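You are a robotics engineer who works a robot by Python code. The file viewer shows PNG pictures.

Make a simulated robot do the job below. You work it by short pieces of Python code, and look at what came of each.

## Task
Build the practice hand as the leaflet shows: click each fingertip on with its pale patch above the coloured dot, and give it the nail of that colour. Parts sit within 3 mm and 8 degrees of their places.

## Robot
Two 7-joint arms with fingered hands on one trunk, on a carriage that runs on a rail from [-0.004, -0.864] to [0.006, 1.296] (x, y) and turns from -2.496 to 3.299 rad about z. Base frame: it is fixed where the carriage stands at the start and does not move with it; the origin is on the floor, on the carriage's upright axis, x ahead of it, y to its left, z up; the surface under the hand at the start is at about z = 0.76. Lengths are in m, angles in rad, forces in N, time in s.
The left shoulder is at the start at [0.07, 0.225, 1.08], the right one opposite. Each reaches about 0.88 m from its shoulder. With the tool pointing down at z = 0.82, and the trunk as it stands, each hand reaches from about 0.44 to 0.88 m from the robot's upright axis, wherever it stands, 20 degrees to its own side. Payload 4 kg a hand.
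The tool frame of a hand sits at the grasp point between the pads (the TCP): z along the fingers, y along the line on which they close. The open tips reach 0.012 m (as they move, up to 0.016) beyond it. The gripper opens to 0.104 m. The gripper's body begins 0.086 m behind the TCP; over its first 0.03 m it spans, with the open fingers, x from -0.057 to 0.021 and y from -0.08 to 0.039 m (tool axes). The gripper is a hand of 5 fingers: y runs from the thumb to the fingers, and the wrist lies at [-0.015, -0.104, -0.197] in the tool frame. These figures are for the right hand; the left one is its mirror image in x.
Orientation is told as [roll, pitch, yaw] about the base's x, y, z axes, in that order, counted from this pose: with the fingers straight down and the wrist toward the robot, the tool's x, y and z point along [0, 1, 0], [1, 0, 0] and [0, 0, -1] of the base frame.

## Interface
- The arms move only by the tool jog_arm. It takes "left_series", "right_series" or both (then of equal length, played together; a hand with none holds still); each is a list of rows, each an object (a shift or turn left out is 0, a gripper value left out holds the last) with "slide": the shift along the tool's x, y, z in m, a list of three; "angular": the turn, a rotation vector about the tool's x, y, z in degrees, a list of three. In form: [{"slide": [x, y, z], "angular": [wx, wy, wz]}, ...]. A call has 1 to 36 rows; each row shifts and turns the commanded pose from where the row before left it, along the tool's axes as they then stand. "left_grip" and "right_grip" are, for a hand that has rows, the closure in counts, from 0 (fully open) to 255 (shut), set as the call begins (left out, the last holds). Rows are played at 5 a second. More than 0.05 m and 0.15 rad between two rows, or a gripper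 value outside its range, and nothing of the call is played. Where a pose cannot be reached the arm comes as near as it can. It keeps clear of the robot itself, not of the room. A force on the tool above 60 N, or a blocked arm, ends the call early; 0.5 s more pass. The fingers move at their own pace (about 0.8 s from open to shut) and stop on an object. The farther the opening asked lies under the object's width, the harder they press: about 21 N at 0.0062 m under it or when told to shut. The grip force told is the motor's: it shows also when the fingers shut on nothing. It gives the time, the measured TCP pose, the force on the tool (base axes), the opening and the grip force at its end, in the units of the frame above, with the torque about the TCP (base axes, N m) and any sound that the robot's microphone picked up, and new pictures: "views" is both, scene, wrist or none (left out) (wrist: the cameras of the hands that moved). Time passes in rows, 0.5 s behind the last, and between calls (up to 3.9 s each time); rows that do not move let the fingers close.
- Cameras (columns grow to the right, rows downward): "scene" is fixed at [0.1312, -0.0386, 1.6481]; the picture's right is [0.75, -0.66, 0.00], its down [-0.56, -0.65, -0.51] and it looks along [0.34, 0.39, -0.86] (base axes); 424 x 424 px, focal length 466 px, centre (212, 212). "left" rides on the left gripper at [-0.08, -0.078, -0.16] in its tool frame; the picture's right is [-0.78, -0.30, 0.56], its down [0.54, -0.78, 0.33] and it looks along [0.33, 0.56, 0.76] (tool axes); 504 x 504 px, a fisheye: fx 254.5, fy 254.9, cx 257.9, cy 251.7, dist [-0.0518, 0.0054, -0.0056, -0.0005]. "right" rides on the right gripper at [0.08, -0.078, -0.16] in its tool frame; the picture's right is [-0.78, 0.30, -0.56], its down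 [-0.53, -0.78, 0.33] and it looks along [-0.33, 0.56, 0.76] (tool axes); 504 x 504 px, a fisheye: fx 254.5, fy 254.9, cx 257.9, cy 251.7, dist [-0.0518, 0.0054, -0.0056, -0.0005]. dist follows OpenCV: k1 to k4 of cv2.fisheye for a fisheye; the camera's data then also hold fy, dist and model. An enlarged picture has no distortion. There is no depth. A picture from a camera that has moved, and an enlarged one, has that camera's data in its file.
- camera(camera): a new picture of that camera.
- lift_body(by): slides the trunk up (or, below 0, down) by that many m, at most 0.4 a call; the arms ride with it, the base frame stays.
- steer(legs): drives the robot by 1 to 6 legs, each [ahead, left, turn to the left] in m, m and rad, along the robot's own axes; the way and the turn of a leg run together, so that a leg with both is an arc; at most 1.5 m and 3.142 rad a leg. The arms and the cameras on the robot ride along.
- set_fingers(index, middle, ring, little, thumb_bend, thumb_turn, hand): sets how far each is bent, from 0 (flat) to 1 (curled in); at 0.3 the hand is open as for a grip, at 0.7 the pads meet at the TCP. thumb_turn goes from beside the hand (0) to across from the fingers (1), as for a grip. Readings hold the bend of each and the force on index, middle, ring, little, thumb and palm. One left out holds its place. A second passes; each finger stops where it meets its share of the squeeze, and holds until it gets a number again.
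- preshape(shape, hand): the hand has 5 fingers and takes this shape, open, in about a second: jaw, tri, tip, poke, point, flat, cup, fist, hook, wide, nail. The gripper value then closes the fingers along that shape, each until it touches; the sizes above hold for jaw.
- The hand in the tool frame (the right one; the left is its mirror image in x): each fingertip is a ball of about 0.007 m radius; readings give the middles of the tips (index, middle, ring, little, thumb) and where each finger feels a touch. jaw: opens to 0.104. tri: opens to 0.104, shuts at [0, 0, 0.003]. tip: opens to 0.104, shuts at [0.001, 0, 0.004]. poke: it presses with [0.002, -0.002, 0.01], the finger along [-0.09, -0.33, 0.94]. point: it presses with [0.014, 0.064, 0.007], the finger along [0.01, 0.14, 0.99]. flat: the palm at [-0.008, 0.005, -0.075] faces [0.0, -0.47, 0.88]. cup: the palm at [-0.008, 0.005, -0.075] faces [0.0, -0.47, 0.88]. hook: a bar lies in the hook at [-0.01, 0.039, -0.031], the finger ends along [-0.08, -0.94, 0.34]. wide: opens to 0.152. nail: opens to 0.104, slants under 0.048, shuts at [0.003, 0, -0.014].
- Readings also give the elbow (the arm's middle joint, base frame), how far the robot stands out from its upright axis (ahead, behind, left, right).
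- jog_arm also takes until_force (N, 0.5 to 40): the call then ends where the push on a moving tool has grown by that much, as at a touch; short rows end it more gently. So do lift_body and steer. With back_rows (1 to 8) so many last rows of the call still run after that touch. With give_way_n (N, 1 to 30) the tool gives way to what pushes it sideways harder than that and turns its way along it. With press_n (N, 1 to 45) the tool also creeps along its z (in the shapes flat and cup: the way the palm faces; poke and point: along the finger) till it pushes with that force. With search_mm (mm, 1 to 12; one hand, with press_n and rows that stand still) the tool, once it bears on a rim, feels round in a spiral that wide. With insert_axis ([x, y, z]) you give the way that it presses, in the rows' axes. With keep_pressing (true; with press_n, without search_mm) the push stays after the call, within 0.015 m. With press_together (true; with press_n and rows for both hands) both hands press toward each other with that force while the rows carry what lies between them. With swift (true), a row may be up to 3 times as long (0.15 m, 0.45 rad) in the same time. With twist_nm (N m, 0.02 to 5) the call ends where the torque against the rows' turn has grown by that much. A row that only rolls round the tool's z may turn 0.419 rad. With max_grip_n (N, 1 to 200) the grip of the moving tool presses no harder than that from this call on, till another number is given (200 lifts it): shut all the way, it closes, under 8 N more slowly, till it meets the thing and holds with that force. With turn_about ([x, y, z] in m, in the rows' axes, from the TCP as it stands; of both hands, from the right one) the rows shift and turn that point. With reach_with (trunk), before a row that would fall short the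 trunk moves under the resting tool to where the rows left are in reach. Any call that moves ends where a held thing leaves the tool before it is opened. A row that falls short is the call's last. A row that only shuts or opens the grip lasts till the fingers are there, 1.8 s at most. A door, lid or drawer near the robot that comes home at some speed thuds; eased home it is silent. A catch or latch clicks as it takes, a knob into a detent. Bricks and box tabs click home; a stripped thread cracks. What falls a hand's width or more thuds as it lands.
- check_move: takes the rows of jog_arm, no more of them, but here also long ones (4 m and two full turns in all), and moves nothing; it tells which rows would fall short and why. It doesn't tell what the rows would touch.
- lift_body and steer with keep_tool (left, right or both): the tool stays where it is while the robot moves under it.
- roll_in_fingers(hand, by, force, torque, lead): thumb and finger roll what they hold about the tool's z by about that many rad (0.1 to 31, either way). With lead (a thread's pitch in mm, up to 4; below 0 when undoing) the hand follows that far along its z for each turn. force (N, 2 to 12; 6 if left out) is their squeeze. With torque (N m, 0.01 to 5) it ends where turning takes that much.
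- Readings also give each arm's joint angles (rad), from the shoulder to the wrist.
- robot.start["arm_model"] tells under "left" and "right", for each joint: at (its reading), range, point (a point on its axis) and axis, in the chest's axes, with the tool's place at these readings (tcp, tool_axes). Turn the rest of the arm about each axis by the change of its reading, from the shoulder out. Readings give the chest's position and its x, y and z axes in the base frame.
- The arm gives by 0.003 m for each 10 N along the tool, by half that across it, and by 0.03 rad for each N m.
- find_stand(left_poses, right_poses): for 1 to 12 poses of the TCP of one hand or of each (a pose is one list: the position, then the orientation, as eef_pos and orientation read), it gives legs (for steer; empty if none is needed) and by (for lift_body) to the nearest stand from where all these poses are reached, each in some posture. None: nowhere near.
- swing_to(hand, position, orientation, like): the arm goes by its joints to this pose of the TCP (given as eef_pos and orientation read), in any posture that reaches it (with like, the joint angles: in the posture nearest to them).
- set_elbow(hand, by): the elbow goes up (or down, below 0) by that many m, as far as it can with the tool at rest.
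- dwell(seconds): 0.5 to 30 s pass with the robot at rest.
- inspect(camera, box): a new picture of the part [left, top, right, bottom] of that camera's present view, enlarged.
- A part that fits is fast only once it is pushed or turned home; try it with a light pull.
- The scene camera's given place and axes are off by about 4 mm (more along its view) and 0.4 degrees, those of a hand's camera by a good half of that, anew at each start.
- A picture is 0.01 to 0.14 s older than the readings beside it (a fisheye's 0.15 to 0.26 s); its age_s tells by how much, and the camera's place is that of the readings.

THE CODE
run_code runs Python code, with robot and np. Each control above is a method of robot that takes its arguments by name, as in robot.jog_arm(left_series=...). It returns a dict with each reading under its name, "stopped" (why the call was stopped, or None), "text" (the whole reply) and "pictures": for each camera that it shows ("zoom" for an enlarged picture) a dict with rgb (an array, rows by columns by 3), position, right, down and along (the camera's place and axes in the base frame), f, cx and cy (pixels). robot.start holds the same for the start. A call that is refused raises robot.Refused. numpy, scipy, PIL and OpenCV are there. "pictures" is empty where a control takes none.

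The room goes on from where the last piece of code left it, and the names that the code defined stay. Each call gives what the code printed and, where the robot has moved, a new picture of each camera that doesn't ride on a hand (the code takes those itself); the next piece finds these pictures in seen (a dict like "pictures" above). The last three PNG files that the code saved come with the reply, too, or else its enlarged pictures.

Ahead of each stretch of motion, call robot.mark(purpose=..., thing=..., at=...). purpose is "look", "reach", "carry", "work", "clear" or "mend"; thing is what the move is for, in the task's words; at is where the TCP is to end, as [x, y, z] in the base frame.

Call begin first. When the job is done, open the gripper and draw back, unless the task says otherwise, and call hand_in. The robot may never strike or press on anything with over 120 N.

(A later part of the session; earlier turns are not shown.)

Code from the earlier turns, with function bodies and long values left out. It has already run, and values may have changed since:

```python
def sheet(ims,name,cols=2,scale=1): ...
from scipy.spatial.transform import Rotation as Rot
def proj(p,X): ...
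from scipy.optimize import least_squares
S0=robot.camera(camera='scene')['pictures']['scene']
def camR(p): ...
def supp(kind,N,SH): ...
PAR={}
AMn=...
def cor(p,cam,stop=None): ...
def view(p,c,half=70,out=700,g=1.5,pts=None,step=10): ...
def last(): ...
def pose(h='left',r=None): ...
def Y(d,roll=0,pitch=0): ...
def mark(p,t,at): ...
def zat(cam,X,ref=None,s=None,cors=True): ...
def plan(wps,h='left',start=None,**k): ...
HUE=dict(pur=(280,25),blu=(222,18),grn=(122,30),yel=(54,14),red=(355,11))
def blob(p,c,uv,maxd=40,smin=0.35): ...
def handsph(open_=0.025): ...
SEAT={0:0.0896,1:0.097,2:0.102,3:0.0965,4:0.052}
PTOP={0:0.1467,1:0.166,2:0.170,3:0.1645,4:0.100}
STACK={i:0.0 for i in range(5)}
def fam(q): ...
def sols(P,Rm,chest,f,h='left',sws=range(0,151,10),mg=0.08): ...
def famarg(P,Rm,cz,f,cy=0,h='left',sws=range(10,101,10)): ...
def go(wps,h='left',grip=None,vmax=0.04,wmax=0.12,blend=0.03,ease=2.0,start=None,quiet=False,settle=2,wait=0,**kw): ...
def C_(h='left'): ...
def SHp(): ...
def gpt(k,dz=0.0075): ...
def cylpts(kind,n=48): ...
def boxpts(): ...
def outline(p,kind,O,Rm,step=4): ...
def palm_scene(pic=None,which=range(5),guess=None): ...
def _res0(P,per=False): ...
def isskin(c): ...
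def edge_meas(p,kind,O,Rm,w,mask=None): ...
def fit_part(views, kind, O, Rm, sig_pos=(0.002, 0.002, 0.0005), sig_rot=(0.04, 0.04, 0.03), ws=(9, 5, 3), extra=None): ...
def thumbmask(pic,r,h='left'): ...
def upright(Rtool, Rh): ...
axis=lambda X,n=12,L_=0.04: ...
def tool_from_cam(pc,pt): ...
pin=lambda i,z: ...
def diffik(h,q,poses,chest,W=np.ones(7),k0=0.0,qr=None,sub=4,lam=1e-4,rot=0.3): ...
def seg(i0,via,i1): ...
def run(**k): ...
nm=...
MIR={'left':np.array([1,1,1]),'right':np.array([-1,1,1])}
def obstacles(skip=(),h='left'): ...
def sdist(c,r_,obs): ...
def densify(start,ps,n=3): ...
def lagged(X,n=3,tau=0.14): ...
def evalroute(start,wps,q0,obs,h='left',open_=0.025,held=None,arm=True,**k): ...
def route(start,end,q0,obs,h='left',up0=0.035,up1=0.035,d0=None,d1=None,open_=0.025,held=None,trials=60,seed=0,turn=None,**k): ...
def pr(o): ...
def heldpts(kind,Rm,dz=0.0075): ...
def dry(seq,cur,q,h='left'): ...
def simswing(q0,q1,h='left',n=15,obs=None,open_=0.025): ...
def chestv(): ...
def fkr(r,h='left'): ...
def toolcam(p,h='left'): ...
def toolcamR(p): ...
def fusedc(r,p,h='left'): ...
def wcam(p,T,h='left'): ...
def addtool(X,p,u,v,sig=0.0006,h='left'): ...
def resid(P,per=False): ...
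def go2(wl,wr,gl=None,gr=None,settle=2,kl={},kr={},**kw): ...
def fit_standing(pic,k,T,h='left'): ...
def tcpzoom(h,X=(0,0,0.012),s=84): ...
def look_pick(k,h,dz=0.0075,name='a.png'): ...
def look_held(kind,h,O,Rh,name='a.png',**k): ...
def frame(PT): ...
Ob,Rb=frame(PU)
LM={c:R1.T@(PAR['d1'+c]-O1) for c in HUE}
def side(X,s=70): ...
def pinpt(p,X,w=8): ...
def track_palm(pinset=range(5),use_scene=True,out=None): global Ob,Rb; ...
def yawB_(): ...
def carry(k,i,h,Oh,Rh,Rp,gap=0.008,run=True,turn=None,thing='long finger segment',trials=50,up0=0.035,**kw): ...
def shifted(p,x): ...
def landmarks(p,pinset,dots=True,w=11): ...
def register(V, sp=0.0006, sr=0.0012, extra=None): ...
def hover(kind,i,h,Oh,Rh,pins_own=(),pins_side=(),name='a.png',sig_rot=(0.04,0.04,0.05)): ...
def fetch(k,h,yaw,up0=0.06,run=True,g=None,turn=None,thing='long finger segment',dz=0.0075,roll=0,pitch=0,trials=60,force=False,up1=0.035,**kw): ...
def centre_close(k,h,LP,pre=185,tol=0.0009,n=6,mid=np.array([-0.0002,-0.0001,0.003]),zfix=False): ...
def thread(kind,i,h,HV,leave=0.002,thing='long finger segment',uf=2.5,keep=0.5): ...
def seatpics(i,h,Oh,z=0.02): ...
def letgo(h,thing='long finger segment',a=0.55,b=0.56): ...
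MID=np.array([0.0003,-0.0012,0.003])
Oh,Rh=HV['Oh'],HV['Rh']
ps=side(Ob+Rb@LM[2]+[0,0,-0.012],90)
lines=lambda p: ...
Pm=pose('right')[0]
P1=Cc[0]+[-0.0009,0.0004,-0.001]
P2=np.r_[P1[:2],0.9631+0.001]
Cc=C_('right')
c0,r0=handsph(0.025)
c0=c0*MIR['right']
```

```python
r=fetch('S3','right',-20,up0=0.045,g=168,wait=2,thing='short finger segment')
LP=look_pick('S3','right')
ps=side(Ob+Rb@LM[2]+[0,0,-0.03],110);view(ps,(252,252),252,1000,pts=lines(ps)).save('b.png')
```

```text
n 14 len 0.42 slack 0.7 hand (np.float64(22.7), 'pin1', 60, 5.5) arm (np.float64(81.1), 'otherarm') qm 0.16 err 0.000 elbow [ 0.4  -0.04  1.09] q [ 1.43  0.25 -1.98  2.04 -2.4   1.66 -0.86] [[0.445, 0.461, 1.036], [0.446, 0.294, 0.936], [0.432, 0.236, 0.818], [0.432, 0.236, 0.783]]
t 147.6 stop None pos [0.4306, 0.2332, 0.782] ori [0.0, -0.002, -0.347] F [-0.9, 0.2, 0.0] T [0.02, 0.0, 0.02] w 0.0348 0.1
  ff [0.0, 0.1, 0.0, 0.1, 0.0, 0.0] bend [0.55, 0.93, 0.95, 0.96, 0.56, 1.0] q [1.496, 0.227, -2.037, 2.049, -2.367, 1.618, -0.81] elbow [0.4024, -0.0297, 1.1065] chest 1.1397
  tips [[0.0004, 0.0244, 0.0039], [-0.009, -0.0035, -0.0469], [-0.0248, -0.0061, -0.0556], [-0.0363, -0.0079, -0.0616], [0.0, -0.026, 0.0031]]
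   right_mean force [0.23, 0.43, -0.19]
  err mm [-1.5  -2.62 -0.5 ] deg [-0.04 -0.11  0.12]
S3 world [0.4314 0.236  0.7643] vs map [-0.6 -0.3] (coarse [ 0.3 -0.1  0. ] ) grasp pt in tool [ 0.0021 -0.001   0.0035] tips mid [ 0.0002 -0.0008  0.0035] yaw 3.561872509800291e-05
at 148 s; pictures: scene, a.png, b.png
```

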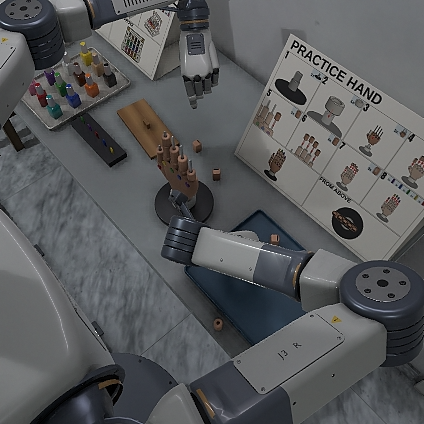

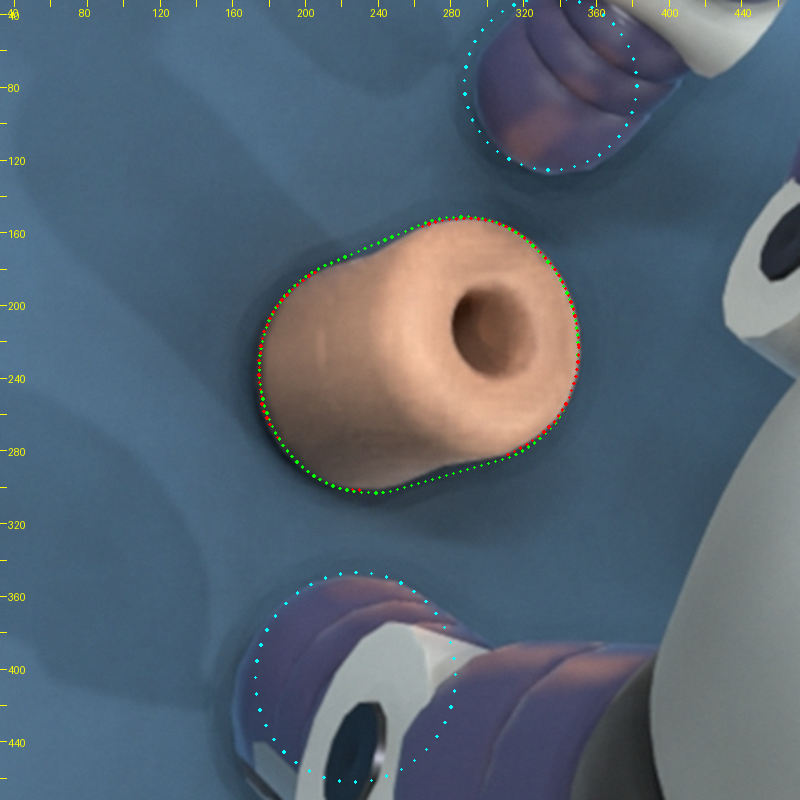

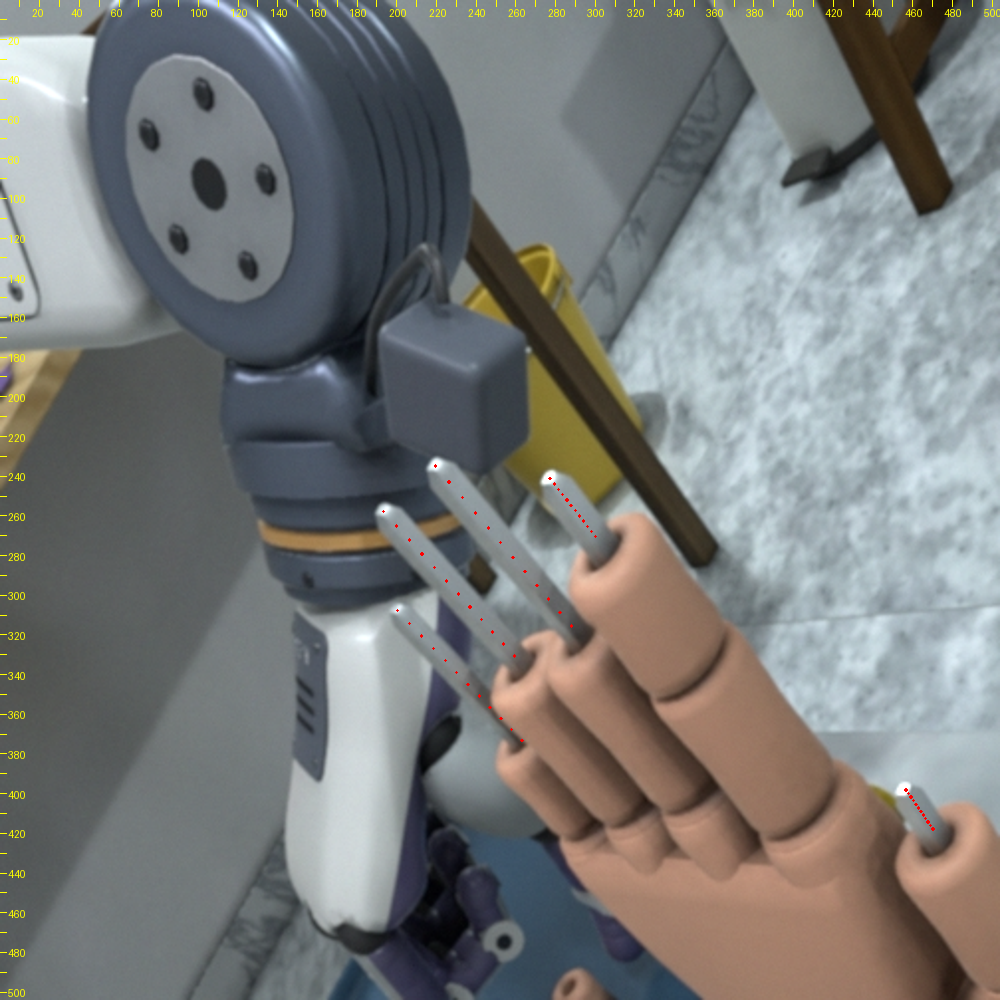

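```python
def fit_part(views,kind,O,Rm,sig_pos=(0.002,0.002,0.0005),sig_rot=(0.04,0.04,0.03),ws=(9,5,3),extra=None,sig_b=None):
    S=SHp();nv=len(views);sig_b=sig_b if sig_b is not None else (0.0005 if nv>1 else 1e-6);x=np.zeros(6+nv);hh=np.array([0,0,S['h'+kind]-0.0075]);G0=O+Rm@hh
    def un(x): R_=Rm@Rot.from_rotvec(x[3:6]).as_matrix();return G0+Rm@x[:3]-R_@hh,R_
    for w in ws:
        Ns=[];Es=[]
        for p,m,sg in views:
            E=edge_meas(p,kind,*un(x),w,m);Es.append(E)
            if len(E)==0: Ns.append(np.zeros((0,3)));continue
            xy=np.c_[(E[:,0]-p['cx'])/p['f'],(E[:,1]-p['cy'])/p['f']];N=np.c_[E[:,2:4],-(xy*E[:,2:4]).sum(1)];Ns.append(N/np.linalg.norm(N,axis=1)[:,None]@camR(p).T)
        def f(x):
            O_,R_=un(x);o=[(N@(O_-p['position'])+supp(kind,N@R_,S)+x[6+j]-PAR['bias'][1]*np.linalg.norm(O_-p['position'])/p['f'])/sg for j,(N,(p,m,sg)) in enumerate(zip(Ns,views))]
            o=np.concatenate(o);o=np.sign(o)*np.sqrt(np.log1p(o**2))*0.5
            return np.r_[o,x[:3]/sig_pos,x[3:6]/sig_rot,x[6:]/sig_b,extra(O_,R_) if extra else []]
        s=least_squares(f,x,x_scale=[1e-3]*3+[.02]*3+[min(1e-3,sig_b)]*nv);x=s.x
    sdv=np.sqrt(np.diag(np.linalg.inv(s.jac.T@s.jac)))[:6];O_,R_=un(x)
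    if nv>1: print('size bias mm',np.round(x[6:]*1e3,2))
    return O_,R_,Es,sdv
def track_palm(pinset=range(5),use_scene=True,show_=None):
    global Ob,Rb
    V=[]
    if use_scene:
        p=cor(zat('scene',np.r_[Ob[:2],0.945],ref=S0,s=70),'scene');o={i:pinpt(p,Ob+Rb@LM[i],6) for i in pinset}
        for c in HUE:
            b=blob(p,c,proj(p,Ob+Rb@LM[c]),8);o[c]=np.array(b[1:3]) if b else None
        V.append((p,o,0.5))
    for grp in([0,1,2,3],[4]):
        grp=[i for i in grp if i in pinset]
        if grp: p=side(Ob+Rb@np.mean([LM[i] for i in grp],0));V.append((p,{i:pinpt(p,Ob+Rb@LM[i],11) for i in grp},0.9))
    Rx=lambda x:Rot.from_rotvec(x[2:5]).as_matrix()
    def f(x): return np.concatenate([(proj(p,Ob+np.r_[x[:2],0]+Rx(x)@Rb@LM[k])-uv)/sg for p,o,sg in V for k,uv in o.items() if uv is not None]+[x/[.0006,.0006,.004,.004,.02]])
    s=least_squares(f,np.zeros(5),loss='cauchy',x_scale=[1e-3,1e-3,.01,.01,.01]);old=np.array([Ob+Rb@LM[i] for i in range(5)]);Ob=Ob+np.r_[s.x[:2],0];Rb=Rx(s.x)@Rb
    print('palm moved',np.round(s.x[:2]*1e3,2),np.round(np.degrees(s.x[2:]),2),'pins',np.round((np.array([Ob+Rb@LM[i] for i in range(5)])-old)[:,:2]*1e3,1).tolist(),'yaw',round(yawB_(),2))
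    print('  res',[{k:np.round(proj(p,Ob+Rb@LM[k])-uv,1).tolist() for k,uv in o.items() if uv is not None} for p,o,sg in V])
    if show_: sheet([view(p,proj(p,Ob+Rb@np.mean([LM[k] for k in o],0)),120,700,pts=[(proj(p,np.array([Ob+Rb@LM[k] for k in o])),'cyan')]+[(uv,'red') for uv in o.values() if uv is not None]) for p,o,sg in V],show_,3,0.9)
Oh,Rh=centre_close('S3','right',LP,tol=0.0013,mid=MID)
track_palm(show_='b.png')
```

```text
S3 world [0.4316 0.236  0.7643] vs map [-0.3 -0.3] (coarse [ 0.2 -0.1 -0. ] ) grasp pt in tool [-0.0015 -0.0011  0.004 ] tips mid [-0.0002 -0.0012  0.0026] yaw 3.568485165189065e-05
t 150.1 stop None pos [0.4327, 0.237, 0.7835] ori [0.0, -0.002, -0.346] F [0.5, -0.7, 0.1] T [0.02, -0.02, -0.04] w 0.0124 5.9
  ff [5.1, 0.1, 0.0, 0.0, 5.1, 0.1] bend [0.65, 0.96, 0.99, 1.0, 0.65, 1.0] q [1.496, 0.22, -2.033, 2.04, -2.363, 1.618, -0.813] elbow [0.4038, -0.0271, 1.1082] chest 1.1397
  tips [[0.0008, 0.0127, 0.004], [-0.0084, -0.0038, -0.0521], [-0.0249, -0.0067, -0.0615], [-0.0352, -0.007, -0.0677], [0.0001, -0.0129, 0.0029]]
   right_mean force [0.0, 0.08, -0.05]
   right_touch [[0.0009, 0.0078, 0.0041], None, None, None, [-0.0014, -0.0098, 0.0034]]
held [-0.0014 -0.0022  0.0179] moved [ 0.1 -1.1 -0.2] turn [2.9 1.  0. ] sd [0.0002 0.0003 0.0005 0.0172 0.0149 0.03  ]
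palm moved [ 0.32 -0.1 ] [-0.02 -0.2   0.01] pins [[-0.2, -0.0], [-0.3, -0.0], [-0.3, -0.0], [-0.3, -0.0], [-0.0, -0.1]] yaw 0.54
  res [{0: [-0.9, 0.2], 1: [-0.7, 0.5], 2: [0.4, -0.2], 3: [0.2, 0.0], 4: [-1.1, 0.8], 'pur': [0.1, 0.2], 'blu': [0.2, 0.1], 'grn': [-0.8, 0.3], 'yel': [-0.2, -0.3], 'red': [-0.0, -0.3]}, {0: [-1.0, 1.2], 1: [-0.3, 0.5], 2: [0.3, 0.2], 3: [1.2, 0.1]}, {4: [2.4, 1.6]}]
at 150 s; pictures: scene, a.png, b.png
```

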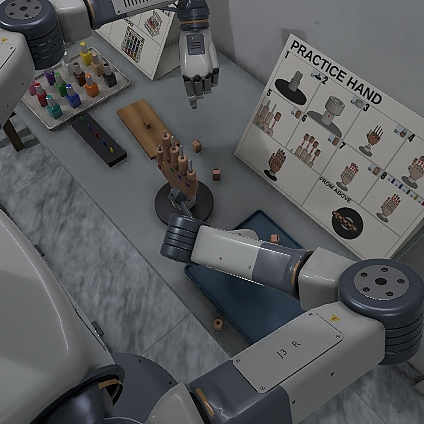

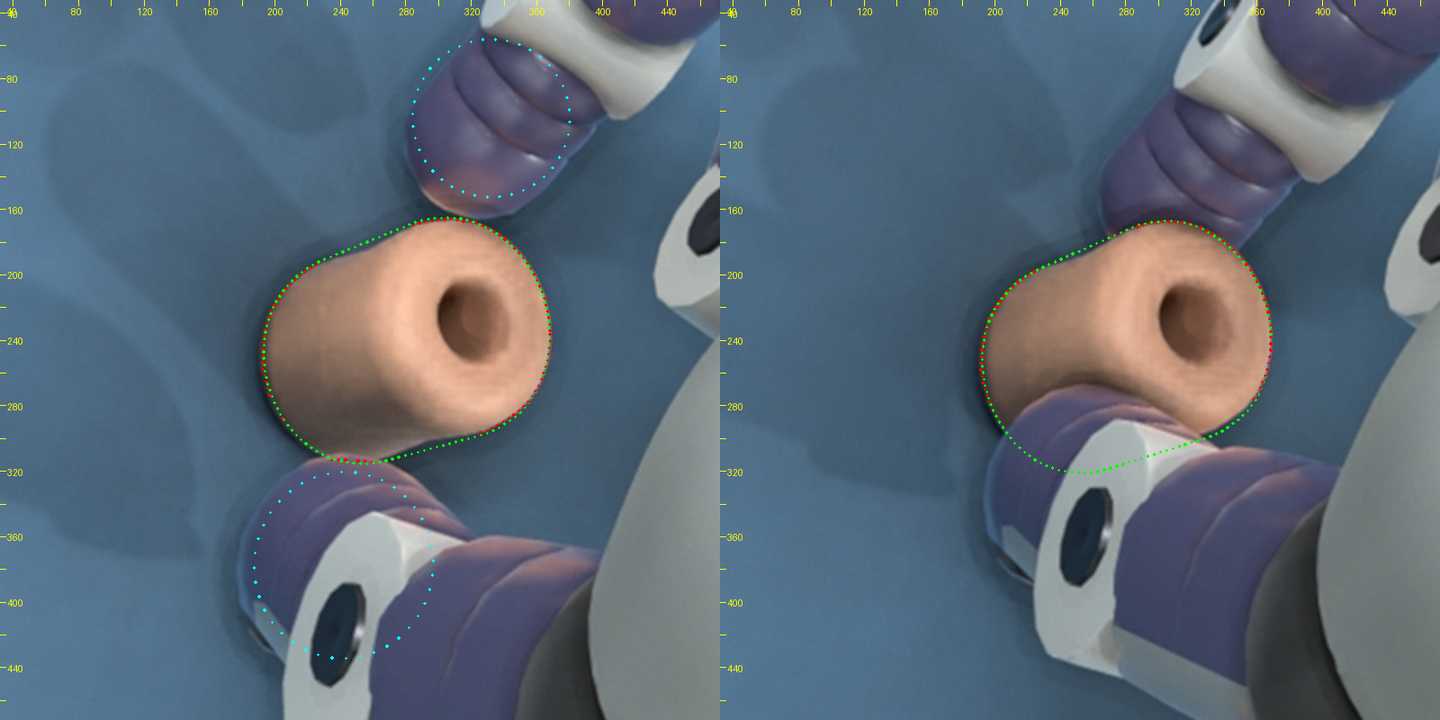

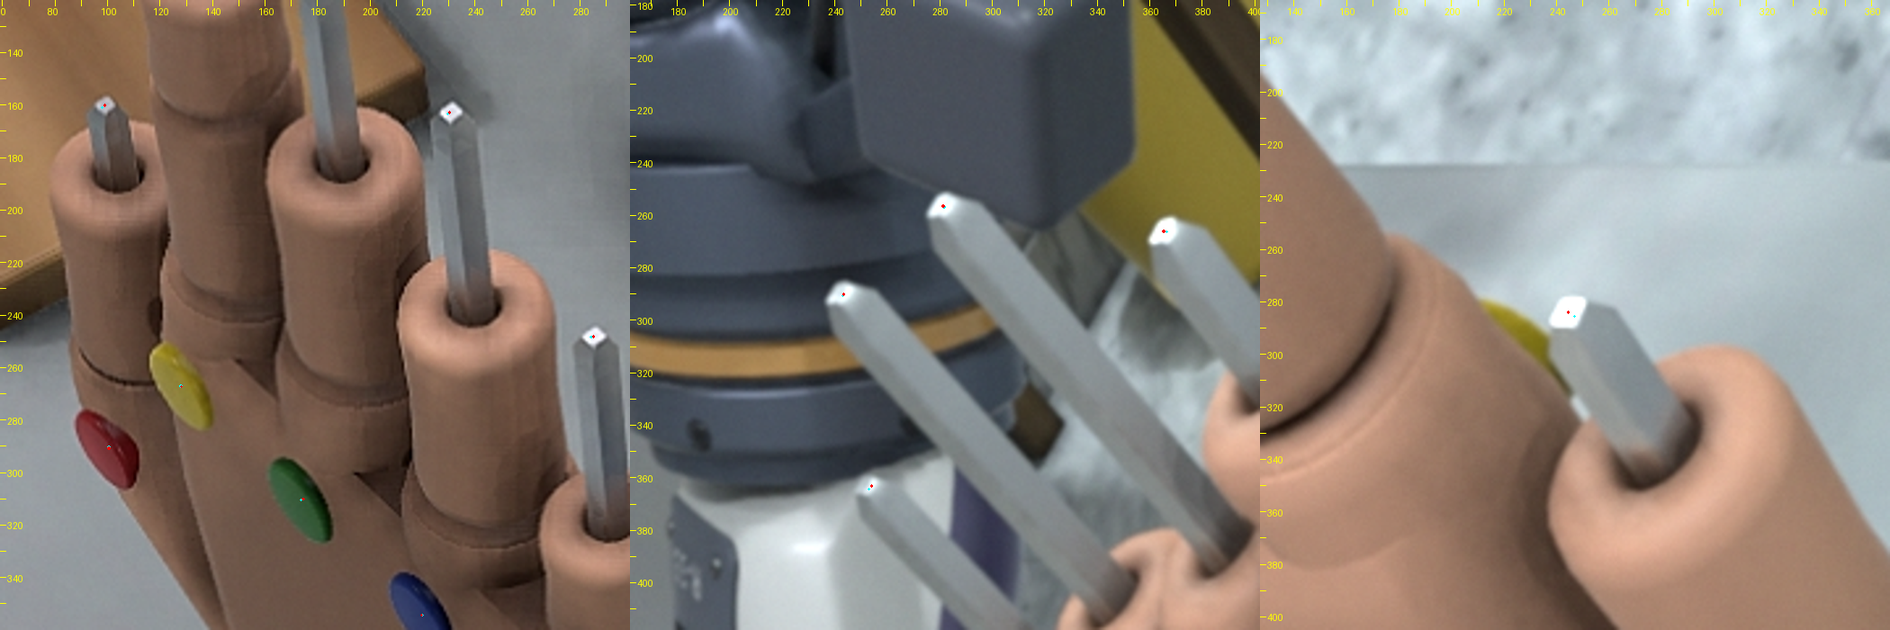

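```python
assert last()['right_gripper_force']>4
Rp=upright(Y(yawB_()),Rh)
r=carry('S3',2,'right',Oh,Rh,Rp,thing='short finger segment')
HV=hover('S',2,'right',Oh,Rh,pins_own=(4,3),pins_side=(0,1,2,3))
```

```text
n 14 len 0.37 slack 2.2 hand (np.float64(17.3), 'pin1', 98, 10.5) arm (np.float64(103.8), 'otherarm') qm 0.21 err 0.000 elbow [0.39 0.11 1.23] q [ 1.85 -0.19 -1.61  1.64 -1.98  1.64 -1.34] [[0.433, 0.238, 0.893], [0.421, 0.28, 0.942], [0.447, 0.439, 1.031], [0.447, 0.439, 1.01]]
t 153.4 stop None pos [0.4476, 0.4396, 1.0085] ori [-0.018, -0.054, 0.013] F [-0.9, -0.4, -1.3] T [-0.02, -0.01, -0.02] w 0.0123 6.7
  ff [5.0, 0.0, 0.1, 0.0, 5.0, 0.0] bend [0.65, 1.0, 1.0, 1.0, 0.65, 1.0] q [1.854, -0.183, -1.611, 1.648, -1.974, 1.644, -1.339] elbow [0.3888, 0.1118, 1.2311] chest 1.1385
  tips [[0.0008, 0.0127, 0.004], [-0.0077, -0.0018, -0.0586], [-0.0252, -0.0049, -0.0649], [-0.0372, -0.0051, -0.0707], [0.0001, -0.0129, 0.0029]]
   right_mean force [0.1, 0.11, -0.36]
   right_touch [[0.001, 0.0084, 0.0043], None, None, None, [-0.0018, -0.0085, 0.0035]]
  err mm [ 0.55  0.15 -1.7 ] deg [-0.02 -0.1   0.18]
own reg [4, 3, 'pur', 'blu', 'grn', 'yel'] [-0.1  2.3  9.3 -0.2 -0.7 -0.5  0.2 -0.3  0.1 -0.6  0.6  0.1] [ 0.7 -0.5  0.1] side reg [0, 1, 2, 3] [-0.6  0.9  6.6  0.3  1.6 -0.3 -1.1 -2.7] [ 0.2 -0.2  0.2]
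size bias mm [-0.12  0.24]
bottom - pin top mm [0.13 0.65 7.48] tilt deg (top toward x,y) [ 0.5 -0.2] yaw 20.6 n [69, 40] sd [ 0.1  0.1  0.1 24.8 16.4 50. ] vs prior [-1.1  1.2  1.8]
at 153 s; pictures: scene, a.png
```

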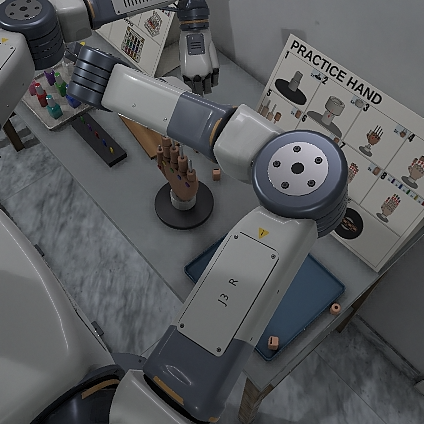

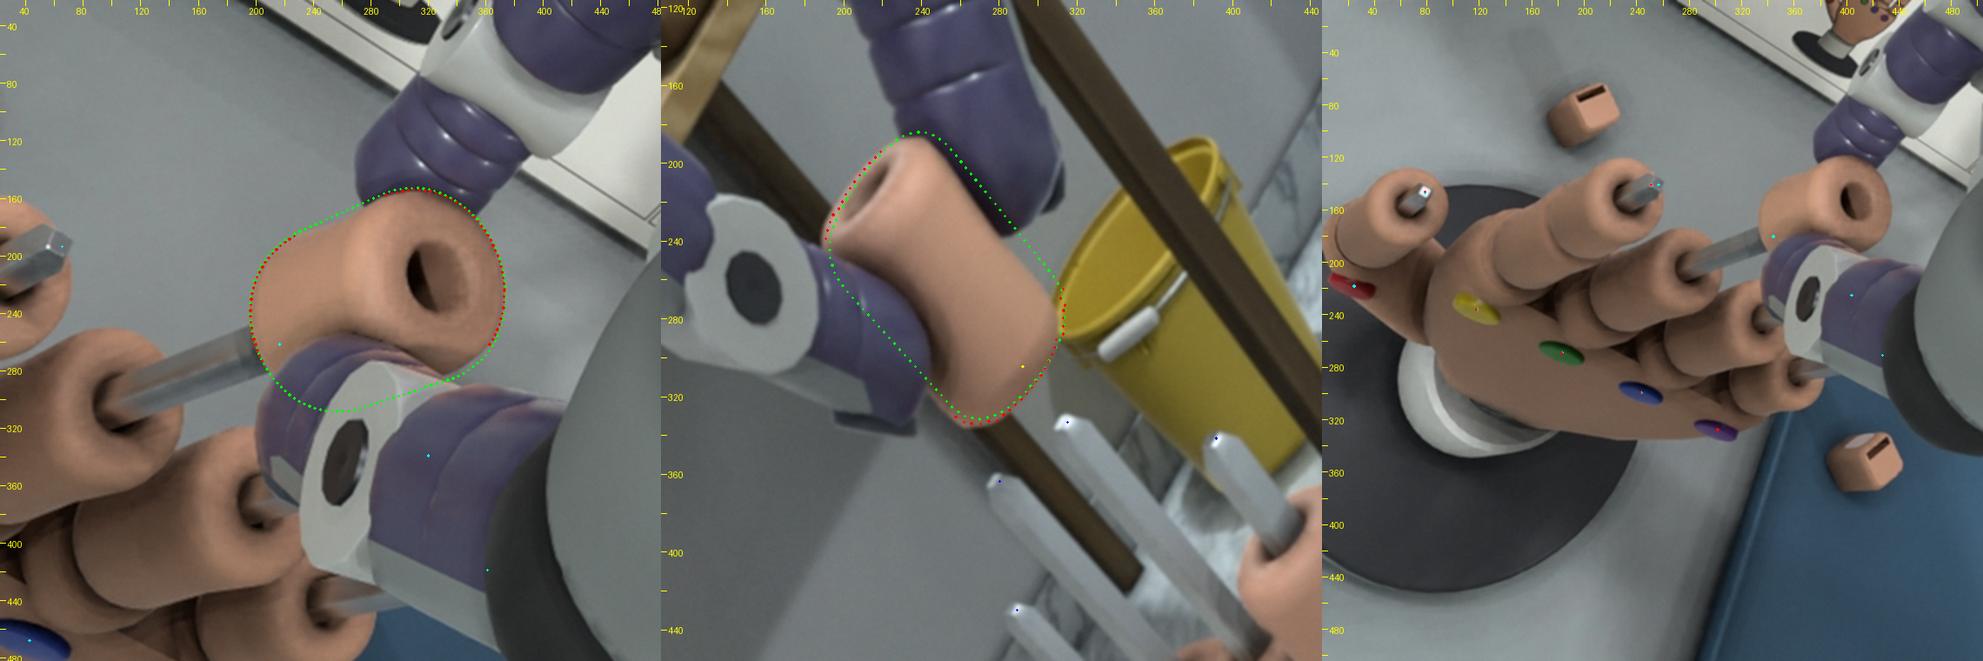

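```python
def fit_part(views,kind,O,Rm,sig_pos=(0.002,0.002,0.0005),sig_rot=(0.04,0.04,0.03),ws=(9,5,3),extra=None,sig_b=None,sig_z=0.003):
    S=SHp();nv=len(views);sig_b=sig_b if sig_b is not None else (0.0005 if nv>1 else 1e-6);sig_z=sig_z if nv>1 else 1e-6;x=np.zeros(7+nv);hh=np.array([0,0,S['h'+kind]-0.0075]);G0=O+Rm@hh
    def un(x,j=1): R_=Rm@Rot.from_rotvec(x[3:6]).as_matrix();return G0+Rm@x[:3]-R_@hh+np.array([0,0,x[-1]*(j==0)]),R_
    for w in ws:
        Ns=[];Es=[]
        for j,(p,m,sg) in enumerate(views):
            E=edge_meas(p,kind,*un(x,j),w,m);Es.append(E)
            if len(E)==0: Ns.append(np.zeros((0,3)));continue
            xy=np.c_[(E[:,0]-p['cx'])/p['f'],(E[:,1]-p['cy'])/p['f']];N=np.c_[E[:,2:4],-(xy*E[:,2:4]).sum(1)];Ns.append(N/np.linalg.norm(N,axis=1)[:,None]@camR(p).T)
        def f(x):
            o=[]
            for j,(N,(p,m,sg)) in enumerate(zip(Ns,views)):
                O_,R_=un(x,j);o.append((N@(O_-p['position'])+supp(kind,N@R_,S)+x[6+j]-PAR['bias'][1]*np.linalg.norm(O_-p['position'])/p['f'])/sg)
            o=np.concatenate(o);o=np.sign(o)*np.sqrt(np.log1p(o**2))*0.5
            return np.r_[o,x[:3]/sig_pos,x[3:6]/sig_rot,x[6:-1]/sig_b,x[-1]/sig_z,extra(*un(x)) if extra else []]
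        s=least_squares(f,x,x_scale=[1e-3]*3+[.02]*3+[min(1e-3,sig_b)]*nv+[min(1e-3,sig_z)]);x=s.x
    sdv=np.sqrt(np.diag(np.linalg.inv(s.jac.T@s.jac)))[:6];O_,R_=un(x)
    if nv>1: print('size bias mm',np.round(x[6:-1]*1e3,2),'own z',round(x[-1]*1e3,2))
    return O_,R_,Es,sdv
HV=hover('S',2,'right',Oh,Rh,pins_own=(4,),pins_side=(0,2))
```

```text
own reg [4, 'pur', 'blu', 'grn', 'yel'] [-0.1  1.7 -1.  -0.7  0.4 -0.4  0.1 -0.8  1.   0. ] [ 0.7 -0.5 -0.1] side reg [0, 2] [-1.1  0.7  0.8 -0.5] [0.3 0.  0.1]
size bias mm [-0.03  0.26] own z -1.41
bottom - pin top mm [ 0.71 -0.12  7.44] tilt deg (top toward x,y) [0.4 0.1] yaw 20.6 n [68, 40] sd [ 0.1  0.2  0.1 25.  16.7 50. ] vs prior [-0.5  0.5  1.9]
at 153 s; pictures: a.png
```

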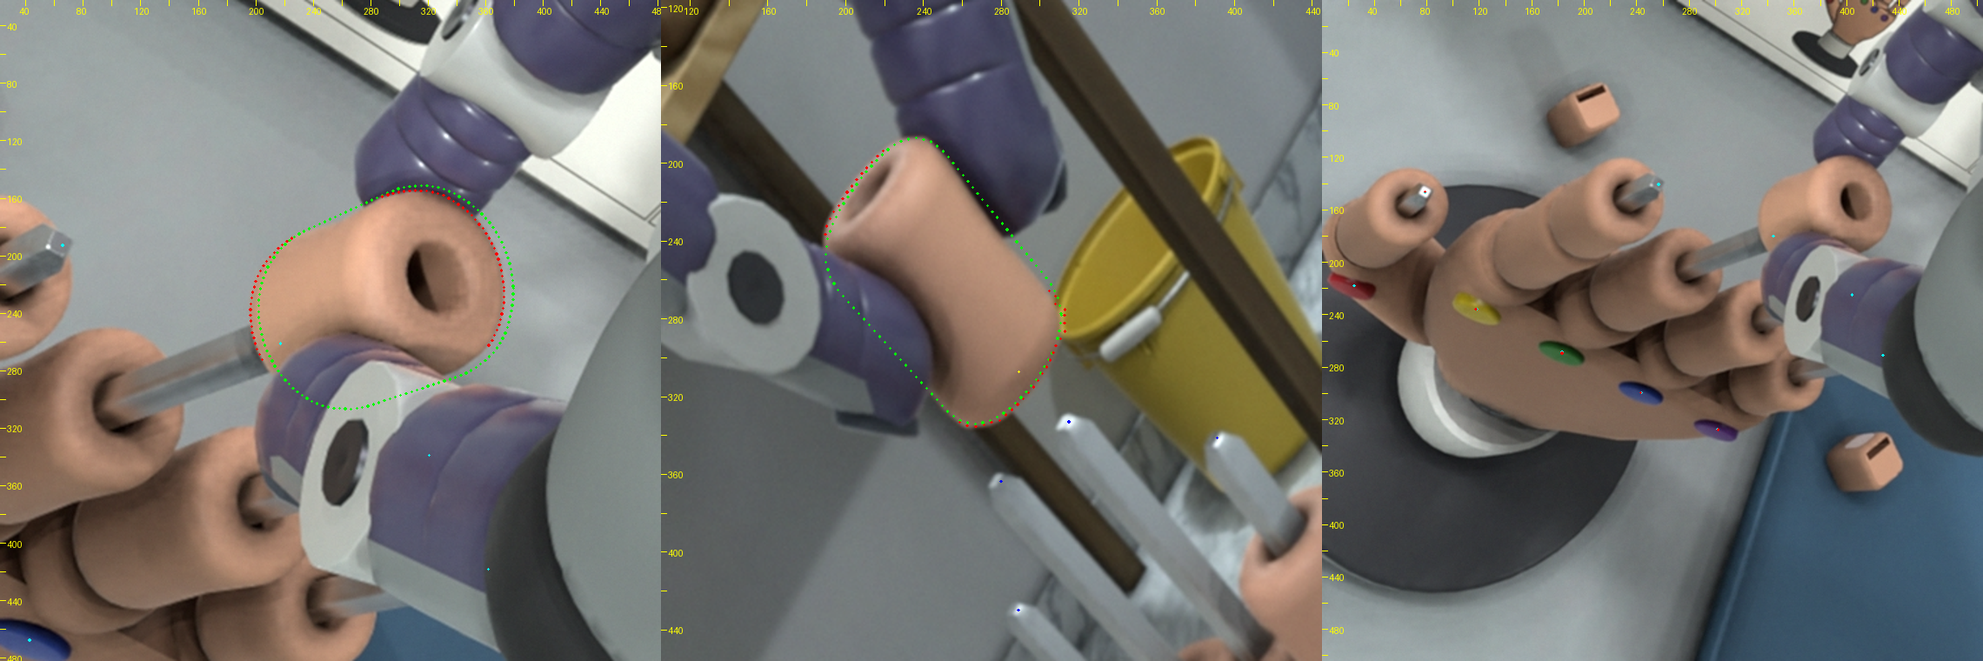

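```python
r=thread('S',2,'right',HV,leave=0.001,thing='short finger segment',uf=3)
seatpics(2,'right',Oh,0.012)
```

```text
t 155.7 stop None pos [0.4459, 0.439, 0.9706] ori [-0.018, -0.052, 0.008] F [0.2, 0.6, 0.3] T [-0.03, 0.02, 0.04] w 0.012 6.3
  ff [5.2, 0.0, 0.0, 0.0, 5.0, 0.0] bend [0.65, 1.0, 1.0, 1.0, 0.65, 1.0] q [1.742, -0.19, -1.641, 1.662, -2.08, 1.656, -1.312] elbow [0.3955, 0.1138, 1.1974] chest 1.1402
  tips [[0.0008, 0.0127, 0.004], [-0.0077, -0.0018, -0.0586], [-0.0252, -0.0049, -0.0649], [-0.0372, -0.0051, -0.0707], [0.0015, -0.0143, 0.0038]]
   right_touch [[0.001, 0.0078, 0.0035], None, None, None, [-0.0002, -0.0081, 0.0033]]
  err mm [-0.72 -0.64  0.41] deg [-0.03  0.02 -0.11]
seat tcp z 0.9692 above seat mm 1.4
at 156 s; pictures: scene, a.png
```

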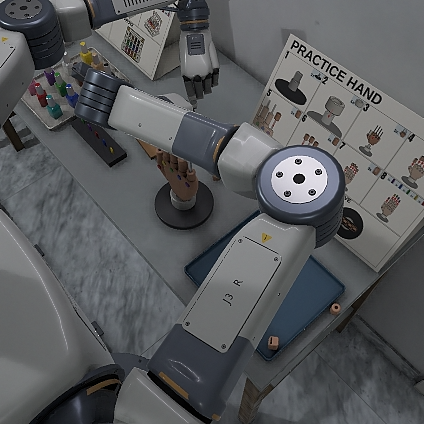

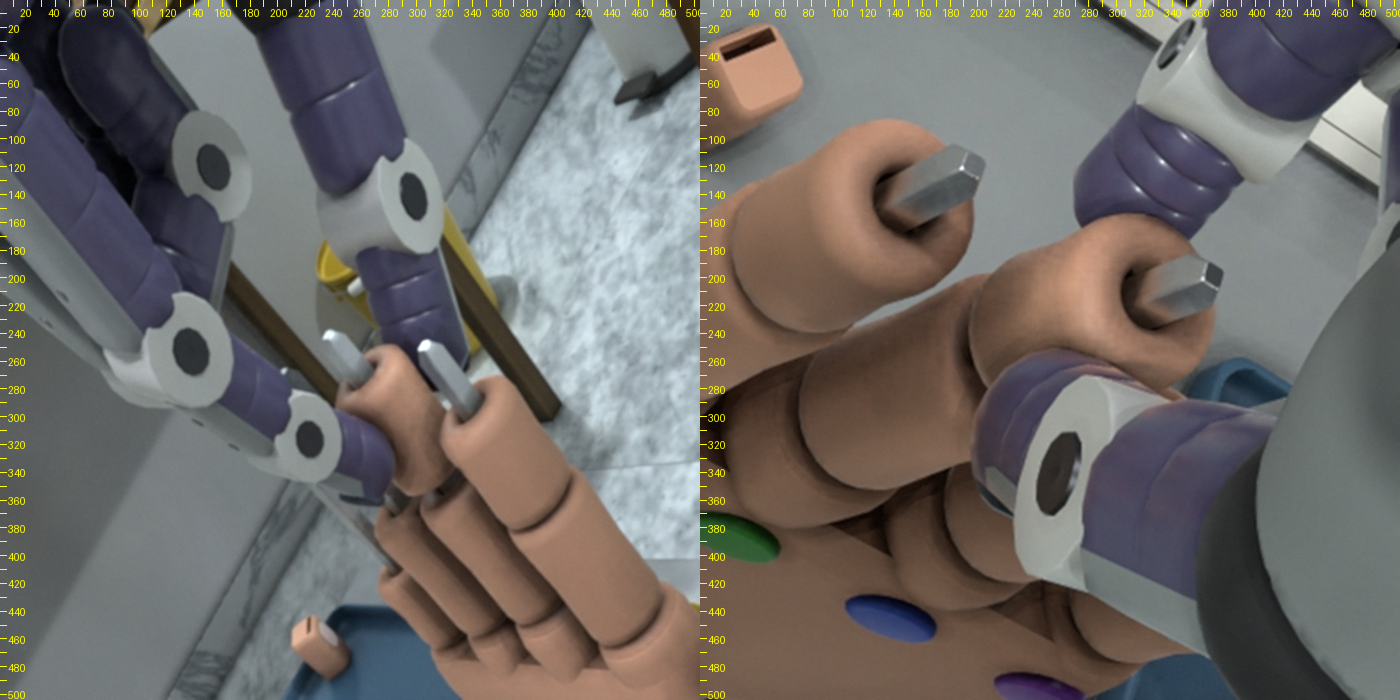

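```python
STACK[2]+=0.0216
for yaw in(-55,-65,-75): w=fetch('S4','right',yaw,up0=0.04,run=False)
```

```text
n 16 len 0.47 slack 0.3 hand (np.float64(20.1), 'pin1', 60, 5.0) arm (np.float64(94.4), 'otherarm') qm 0.00 err 0.000 elbow [ 0.4  -0.01  1.08] q [ 1.42  0.18 -2.07  2.24 -2.04  1.91 -0.01] [[0.447, 0.44, 1.03], [0.373, 0.272, 0.927], [0.319, 0.169, 0.857], [0.319, 0.169, 0.778]]
n 17 len 0.47 slack 0.0 hand (np.float64(19.9), 'pin1', 60, 5.0) arm (np.float64(94.3), 'otherarm') qm 0.00 err 0.000 elbow [ 0.41 -0.    1.09] q [ 1.46  0.15 -2.08  2.18 -1.9   1.86  0.13] [[0.447, 0.44, 1.018], [0.373, 0.282, 0.954], [0.319, 0.169, 0.889], [0.319, 0.169, 0.778]]
n 17 len 0.46 slack 0.6 hand (np.float64(20.4), 'pin1', 60, 5.0) arm (np.float64(94.3), 'otherarm') qm 0.00 err 0.000 elbow [ 0.41 -0.01  1.09] q [ 1.43  0.16 -2.04  2.13 -1.81  1.87  0.24] [[0.447, 0.44, 1.028], [0.346, 0.255, 0.926], [0.319, 0.169, 0.833], [0.319, 0.169, 0.778]]
at 156 s; pictures: none, as the robot has not moved
```

```python
print(AMn['right']['rg'].T)
w=fetch('S4','right',-70,up0=0.04,run=False)
rows,ps_=plan(w,'right',start=C_('right'),vmax=0.04,wmax=0.12,blend=0.03,ease=3)
print(robot.check_move(right_series=rows)['text'][:600])
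print(np.round(np.array(diffik('right',last()['right_joint angles'],ps_,chestv(),sub=2)),2))
```

```text
[[-1.1519 -0.4014 -2.5656  0.0349 -2.8623 -2.0071 -3.002 ]
 [ 2.9671  2.5656  2.5656  2.5133  2.8623  2.0071  3.002 ]]
n 16 len 0.46 slack 0.4 hand (np.float64(21.8), 'pin1', 60, 5.0) arm (np.float64(94.3), 'otherarm') qm 0.00 err 0.000 elbow [ 0.41 -0.    1.09] q [ 1.44  0.15 -2.06  2.16 -1.86  1.87  0.18] [[0.447, 0.44, 1.023], [0.345, 0.257, 0.94], [0.319, 0.169, 0.833], [0.319, 0.169, 0.778]]
every row is in reach
right fingertips at the last pose, as now bent (base frame): [[0.325, 0.157, 0.774], [0.311, 0.168, 0.837], [0.294, 0.165, 0.843], [0.283, 0.161, 0.849], [0.315, 0.183, 0.775]]
[[ 1.75 -0.19 -1.63  1.65 -2.07  1.66 -1.32]
 [ 1.78 -0.19 -1.6   1.64 -2.04  1.69 -1.33]
 [ 1.81 -0.19 -1.55  1.64 -2.    1.74 -1.32]
 [ 1.8  -0.16 -1.56  1.73 -1.98  1.82 -1.17]
 [ 1.77 -0.13 -1.57  1.82 -1.95  1.91 -1.01]
 [ 1.74 -0.1  -1.58  1.9  -1.91  1.98 -0.85]
 [ 1.78 -0.07 -1.63  1.98 -1.81  1.98 -0.66]
 [ 1.77 -0.04 -1.66  2.06 -1.74  2.   -0.49]
 [ 1.77 -0.01 -1.7   2.13 -1.67  2.   -0.32]
 [ 1.72  0.03 -1.74  2.18 -1.65  2.   -0.17]
 [ 1.66  0.07 -1.81  2.21 -1.67  1.99 -0.05]
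 [ 1.6   0.12 -1.88  2.24 -1.7   1.96  0.07]
 [ 1.54  0.16 -1.95  2.24 -1.74  1.93  0.16]
 [ 1.49  0.16 -2.01  2.2  -1.8   1.9   0.18]
 [ 1.46  0.16 -2.05  2.17 -1.84  1.88  0.18]
 [ 1.44  0.15 -2.06  2.16 -1.86  1.87  0.18]]
at 156 s; pictures: scene
```

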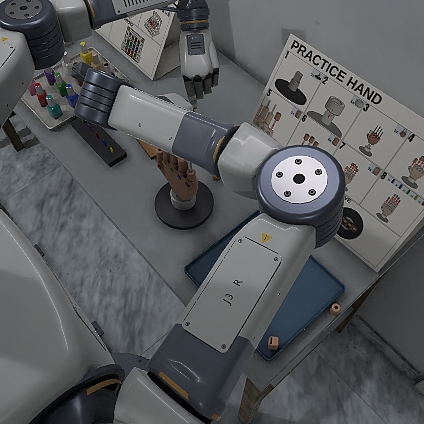

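```python
R0=C_('right')[1];Rg=w[-1][1];rv=Rot.from_matrix(Rg@R0.T).as_rotvec();Rt=lambda f:Rot.from_rotvec(rv*f).as_matrix()@R0
w2=[(w[0][0],Rt(0.0)),(np.array([0.385,0.275,0.935]),Rt(0.2)),(np.r_[w[3][0][:2],0.825],Rt(0.95)),w[3]]
o=evalroute(C_('right'),w2,last()['right_joint angles'],obstacles(('S4',),'right'),'right',vmax=0.04,ease=3);print(pr(o))
assert o['slack']>-0.004
mark('reach','short finger segment',w2[-1][0]);r=go(w2,'right',grip=170,wait=2,vmax=0.04,ease=3)
LP=look_pick('S4','right')
```

```text
n 19 len 0.45 slack -2.0 hand (np.float64(19.4), 'pin1', 60, 5.0) arm (np.float64(94.7), 'otherarm') qm 0.00 err 0.000 elbow [ 0.4  -0.02  1.07] q [ 1.37  0.19 -2.    2.16 -1.9   1.95  0.16]
t 161.3 stop None pos [0.3194, 0.1702, 0.7779] ori [-0.002, 0.003, -1.222] F [0.5, 0.1, -0.3] T [0.01, -0.01, -0.02] w 0.0332 0.1
  ff [0.0, 0.0, 0.1, 0.1, 0.0, 0.0] bend [0.56, 0.93, 0.95, 0.96, 0.57, 1.0] q [1.525, 0.108, -2.124, 2.155, -1.806, 1.77, 0.204] elbow [0.4053, 0.0112, 1.1136] chest 1.1398
  tips [[-0.0007, 0.0251, 0.0033], [-0.0096, -0.0043, -0.0474], [-0.0252, -0.007, -0.0543], [-0.0361, -0.0079, -0.0621], [0.0001, -0.0248, 0.0025]]
   right_mean force [0.4, -0.06, -0.36]
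  err mm [ 0.48  1.01 -0.3 ] deg [-3.03  0.07  0.53]
S4 world [0.3184 0.1677 0.76  ] vs map [-0.8 -1.9] (coarse [0.  0.  0.1] ) grasp pt in tool [-0.0019  0.0008  0.0033] tips mid [-0.0003  0.0002  0.0029] yaw -3.123434513467265e-05
at 161 s; pictures: scene, a.png
```

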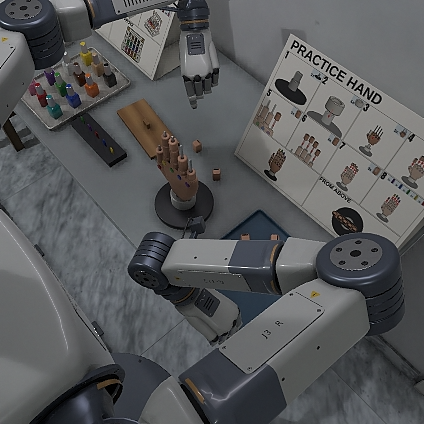

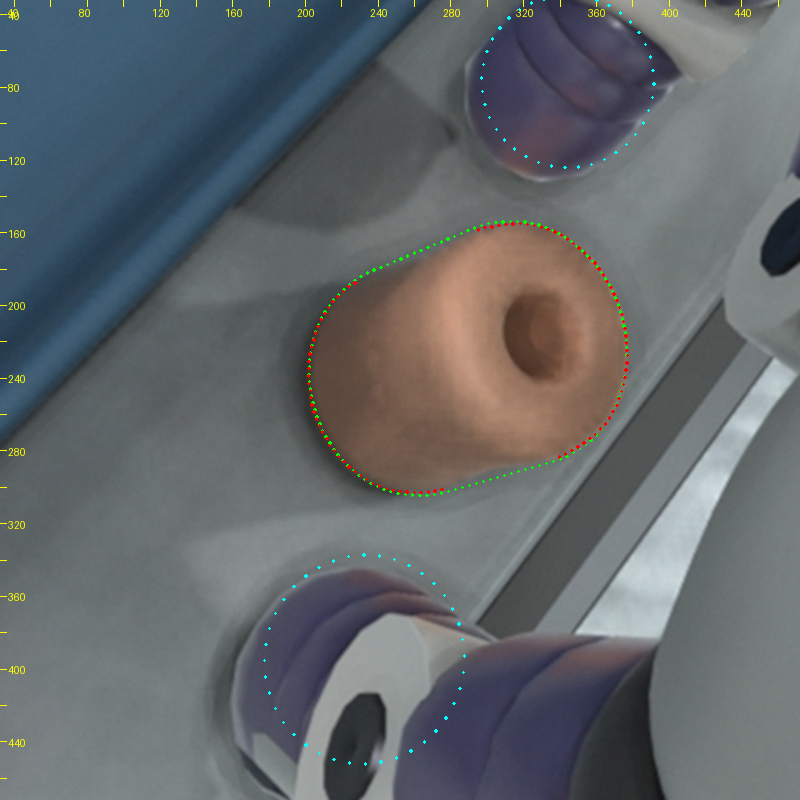

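```python
R0=np.array([[0,1,0],[1,0,0],[0,0,-1.]])
import types
used={}
for n_,f_ in list(globals().items()):
    if isinstance(f_,types.FunctionType) and f_.__globals__ is globals():
        def nm(c):
            s=set(c.co_names)
            for k_ in c.co_consts:
                if isinstance(k_,types.CodeType): s|=nm(k_)
            return s
        for g_ in nm(f_.__code__):
            if g_ in globals() and not callable(globals()[g_]) and not isinstance(globals()[g_],types.ModuleType): used.setdefault(g_,[]).append(n_)
print({k:v[:3] for k,v in used.items()})
print(np.degrees(Rot.from_matrix(pose('right')[1]@C_('right')[1].T).as_rotvec()))
LP=look_pick('S4','right')
```

```text
{'robot': ['zoom', 'za', 'brief'], 'new': ['sheet'], 'Z': ['sp'], 'R0': ['o2R', 'R2o', 'Rt'], 'T': ['R2o', 'fk', 'ik'], 'AM': ['fk', 'bestik', 'aik'], 'AMn': ['fk', 'ik', 'aik'], 'r_': ['ik', 'path', 'partX'], 'PIX': ['normxy'], 'TPH': ['resid', 'addtool'], 'MOUNT': ['resid', 'toolcam', 'fusedc'], 'x': ['BA', 'circ_fit', 'fit_standing'], 'PAR': ['BA', 'cor', 'addpt'], 'OBS': ['BA', 'addparts', '_res0'], 'PTS': ['BA', 'addpt', '_res0'], 'qR': ['bestik'], 'qL': ['bestik'], 'home': ['test'], 'LOG': ['last', 'rec', 'run'], 'ST': ['rec', 'zat', 'addparts'], 'CMD': ['go', 'C_', 'go2'], 'SHK': ['partX', '_res0', 'graspz'], 'intray': ['partX', '_res0'], 'sd': ['show'], 'names': ['show', '_res0', 'obstacles'], 'CH': ['fkr', 'elbows', 'chestv'], 'STSIG': ['_res0'], 'rv': ['Rt'], 'ey': ['rectify', 'clear', 'sdist'], 'ex': ['rectify', 'clear', 'sdist'], 'HUE': ['colmask', 'track_palm', 'landmarks'], 'Oi': ['pres'], 'tr6': ['pres'], 'p6': ['pres'], 'SIL': ['pres'], 'red3': ['pres'], 'b6': ['pres'], 'Ri': ['pres'], 'MOD': ['pres'], 'p8': ['pres'], 'obs8': ['pres'], 'QO': ['obstacles'], 'Ob': ['obstacles',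 'pin', 'palm_scene'], 'NAILS': ['obstacles'], 'MIR': ['obstacles', 'simswing', 'evalroute'], 'SS': ['obstacles', 'pin', 'palm_scene'], 'SEAT': ['obstacles', 'dry', 'carry'], 'Rb': ['obstacles', 'pin', 'palm_scene'], 'GONE': ['obstacles', 'dry', 'carry'], 'PTOP': ['obstacles', 'palm_scene', 'dry'], 'STACK': ['obstacles', 'dry', 'carry'], 'A_': ['clear', 'sdist'], 'MV': ['run'], 'PC': ['heldpts', 'dry', 'fetch'], 'SIDE': ['f', 'side'], 'FISH': ['tcpzoom', 'hover'], 'LM': ['track_palm', 'carry', 'landmarks'], 'S0': ['track_palm']}
[ 0.1224  0.1665 -0.0153]
S4 world [0.3185 0.1693 0.76  ] vs map [-0.7 -0.3] (coarse [0.  0.1 0.1] ) grasp pt in tool [-0.0016  0.0004  0.0027] tips mid [-0.0003  0.0002  0.0029] yaw -3.1342156375631315e-05
at 161 s; pictures: a.png
```

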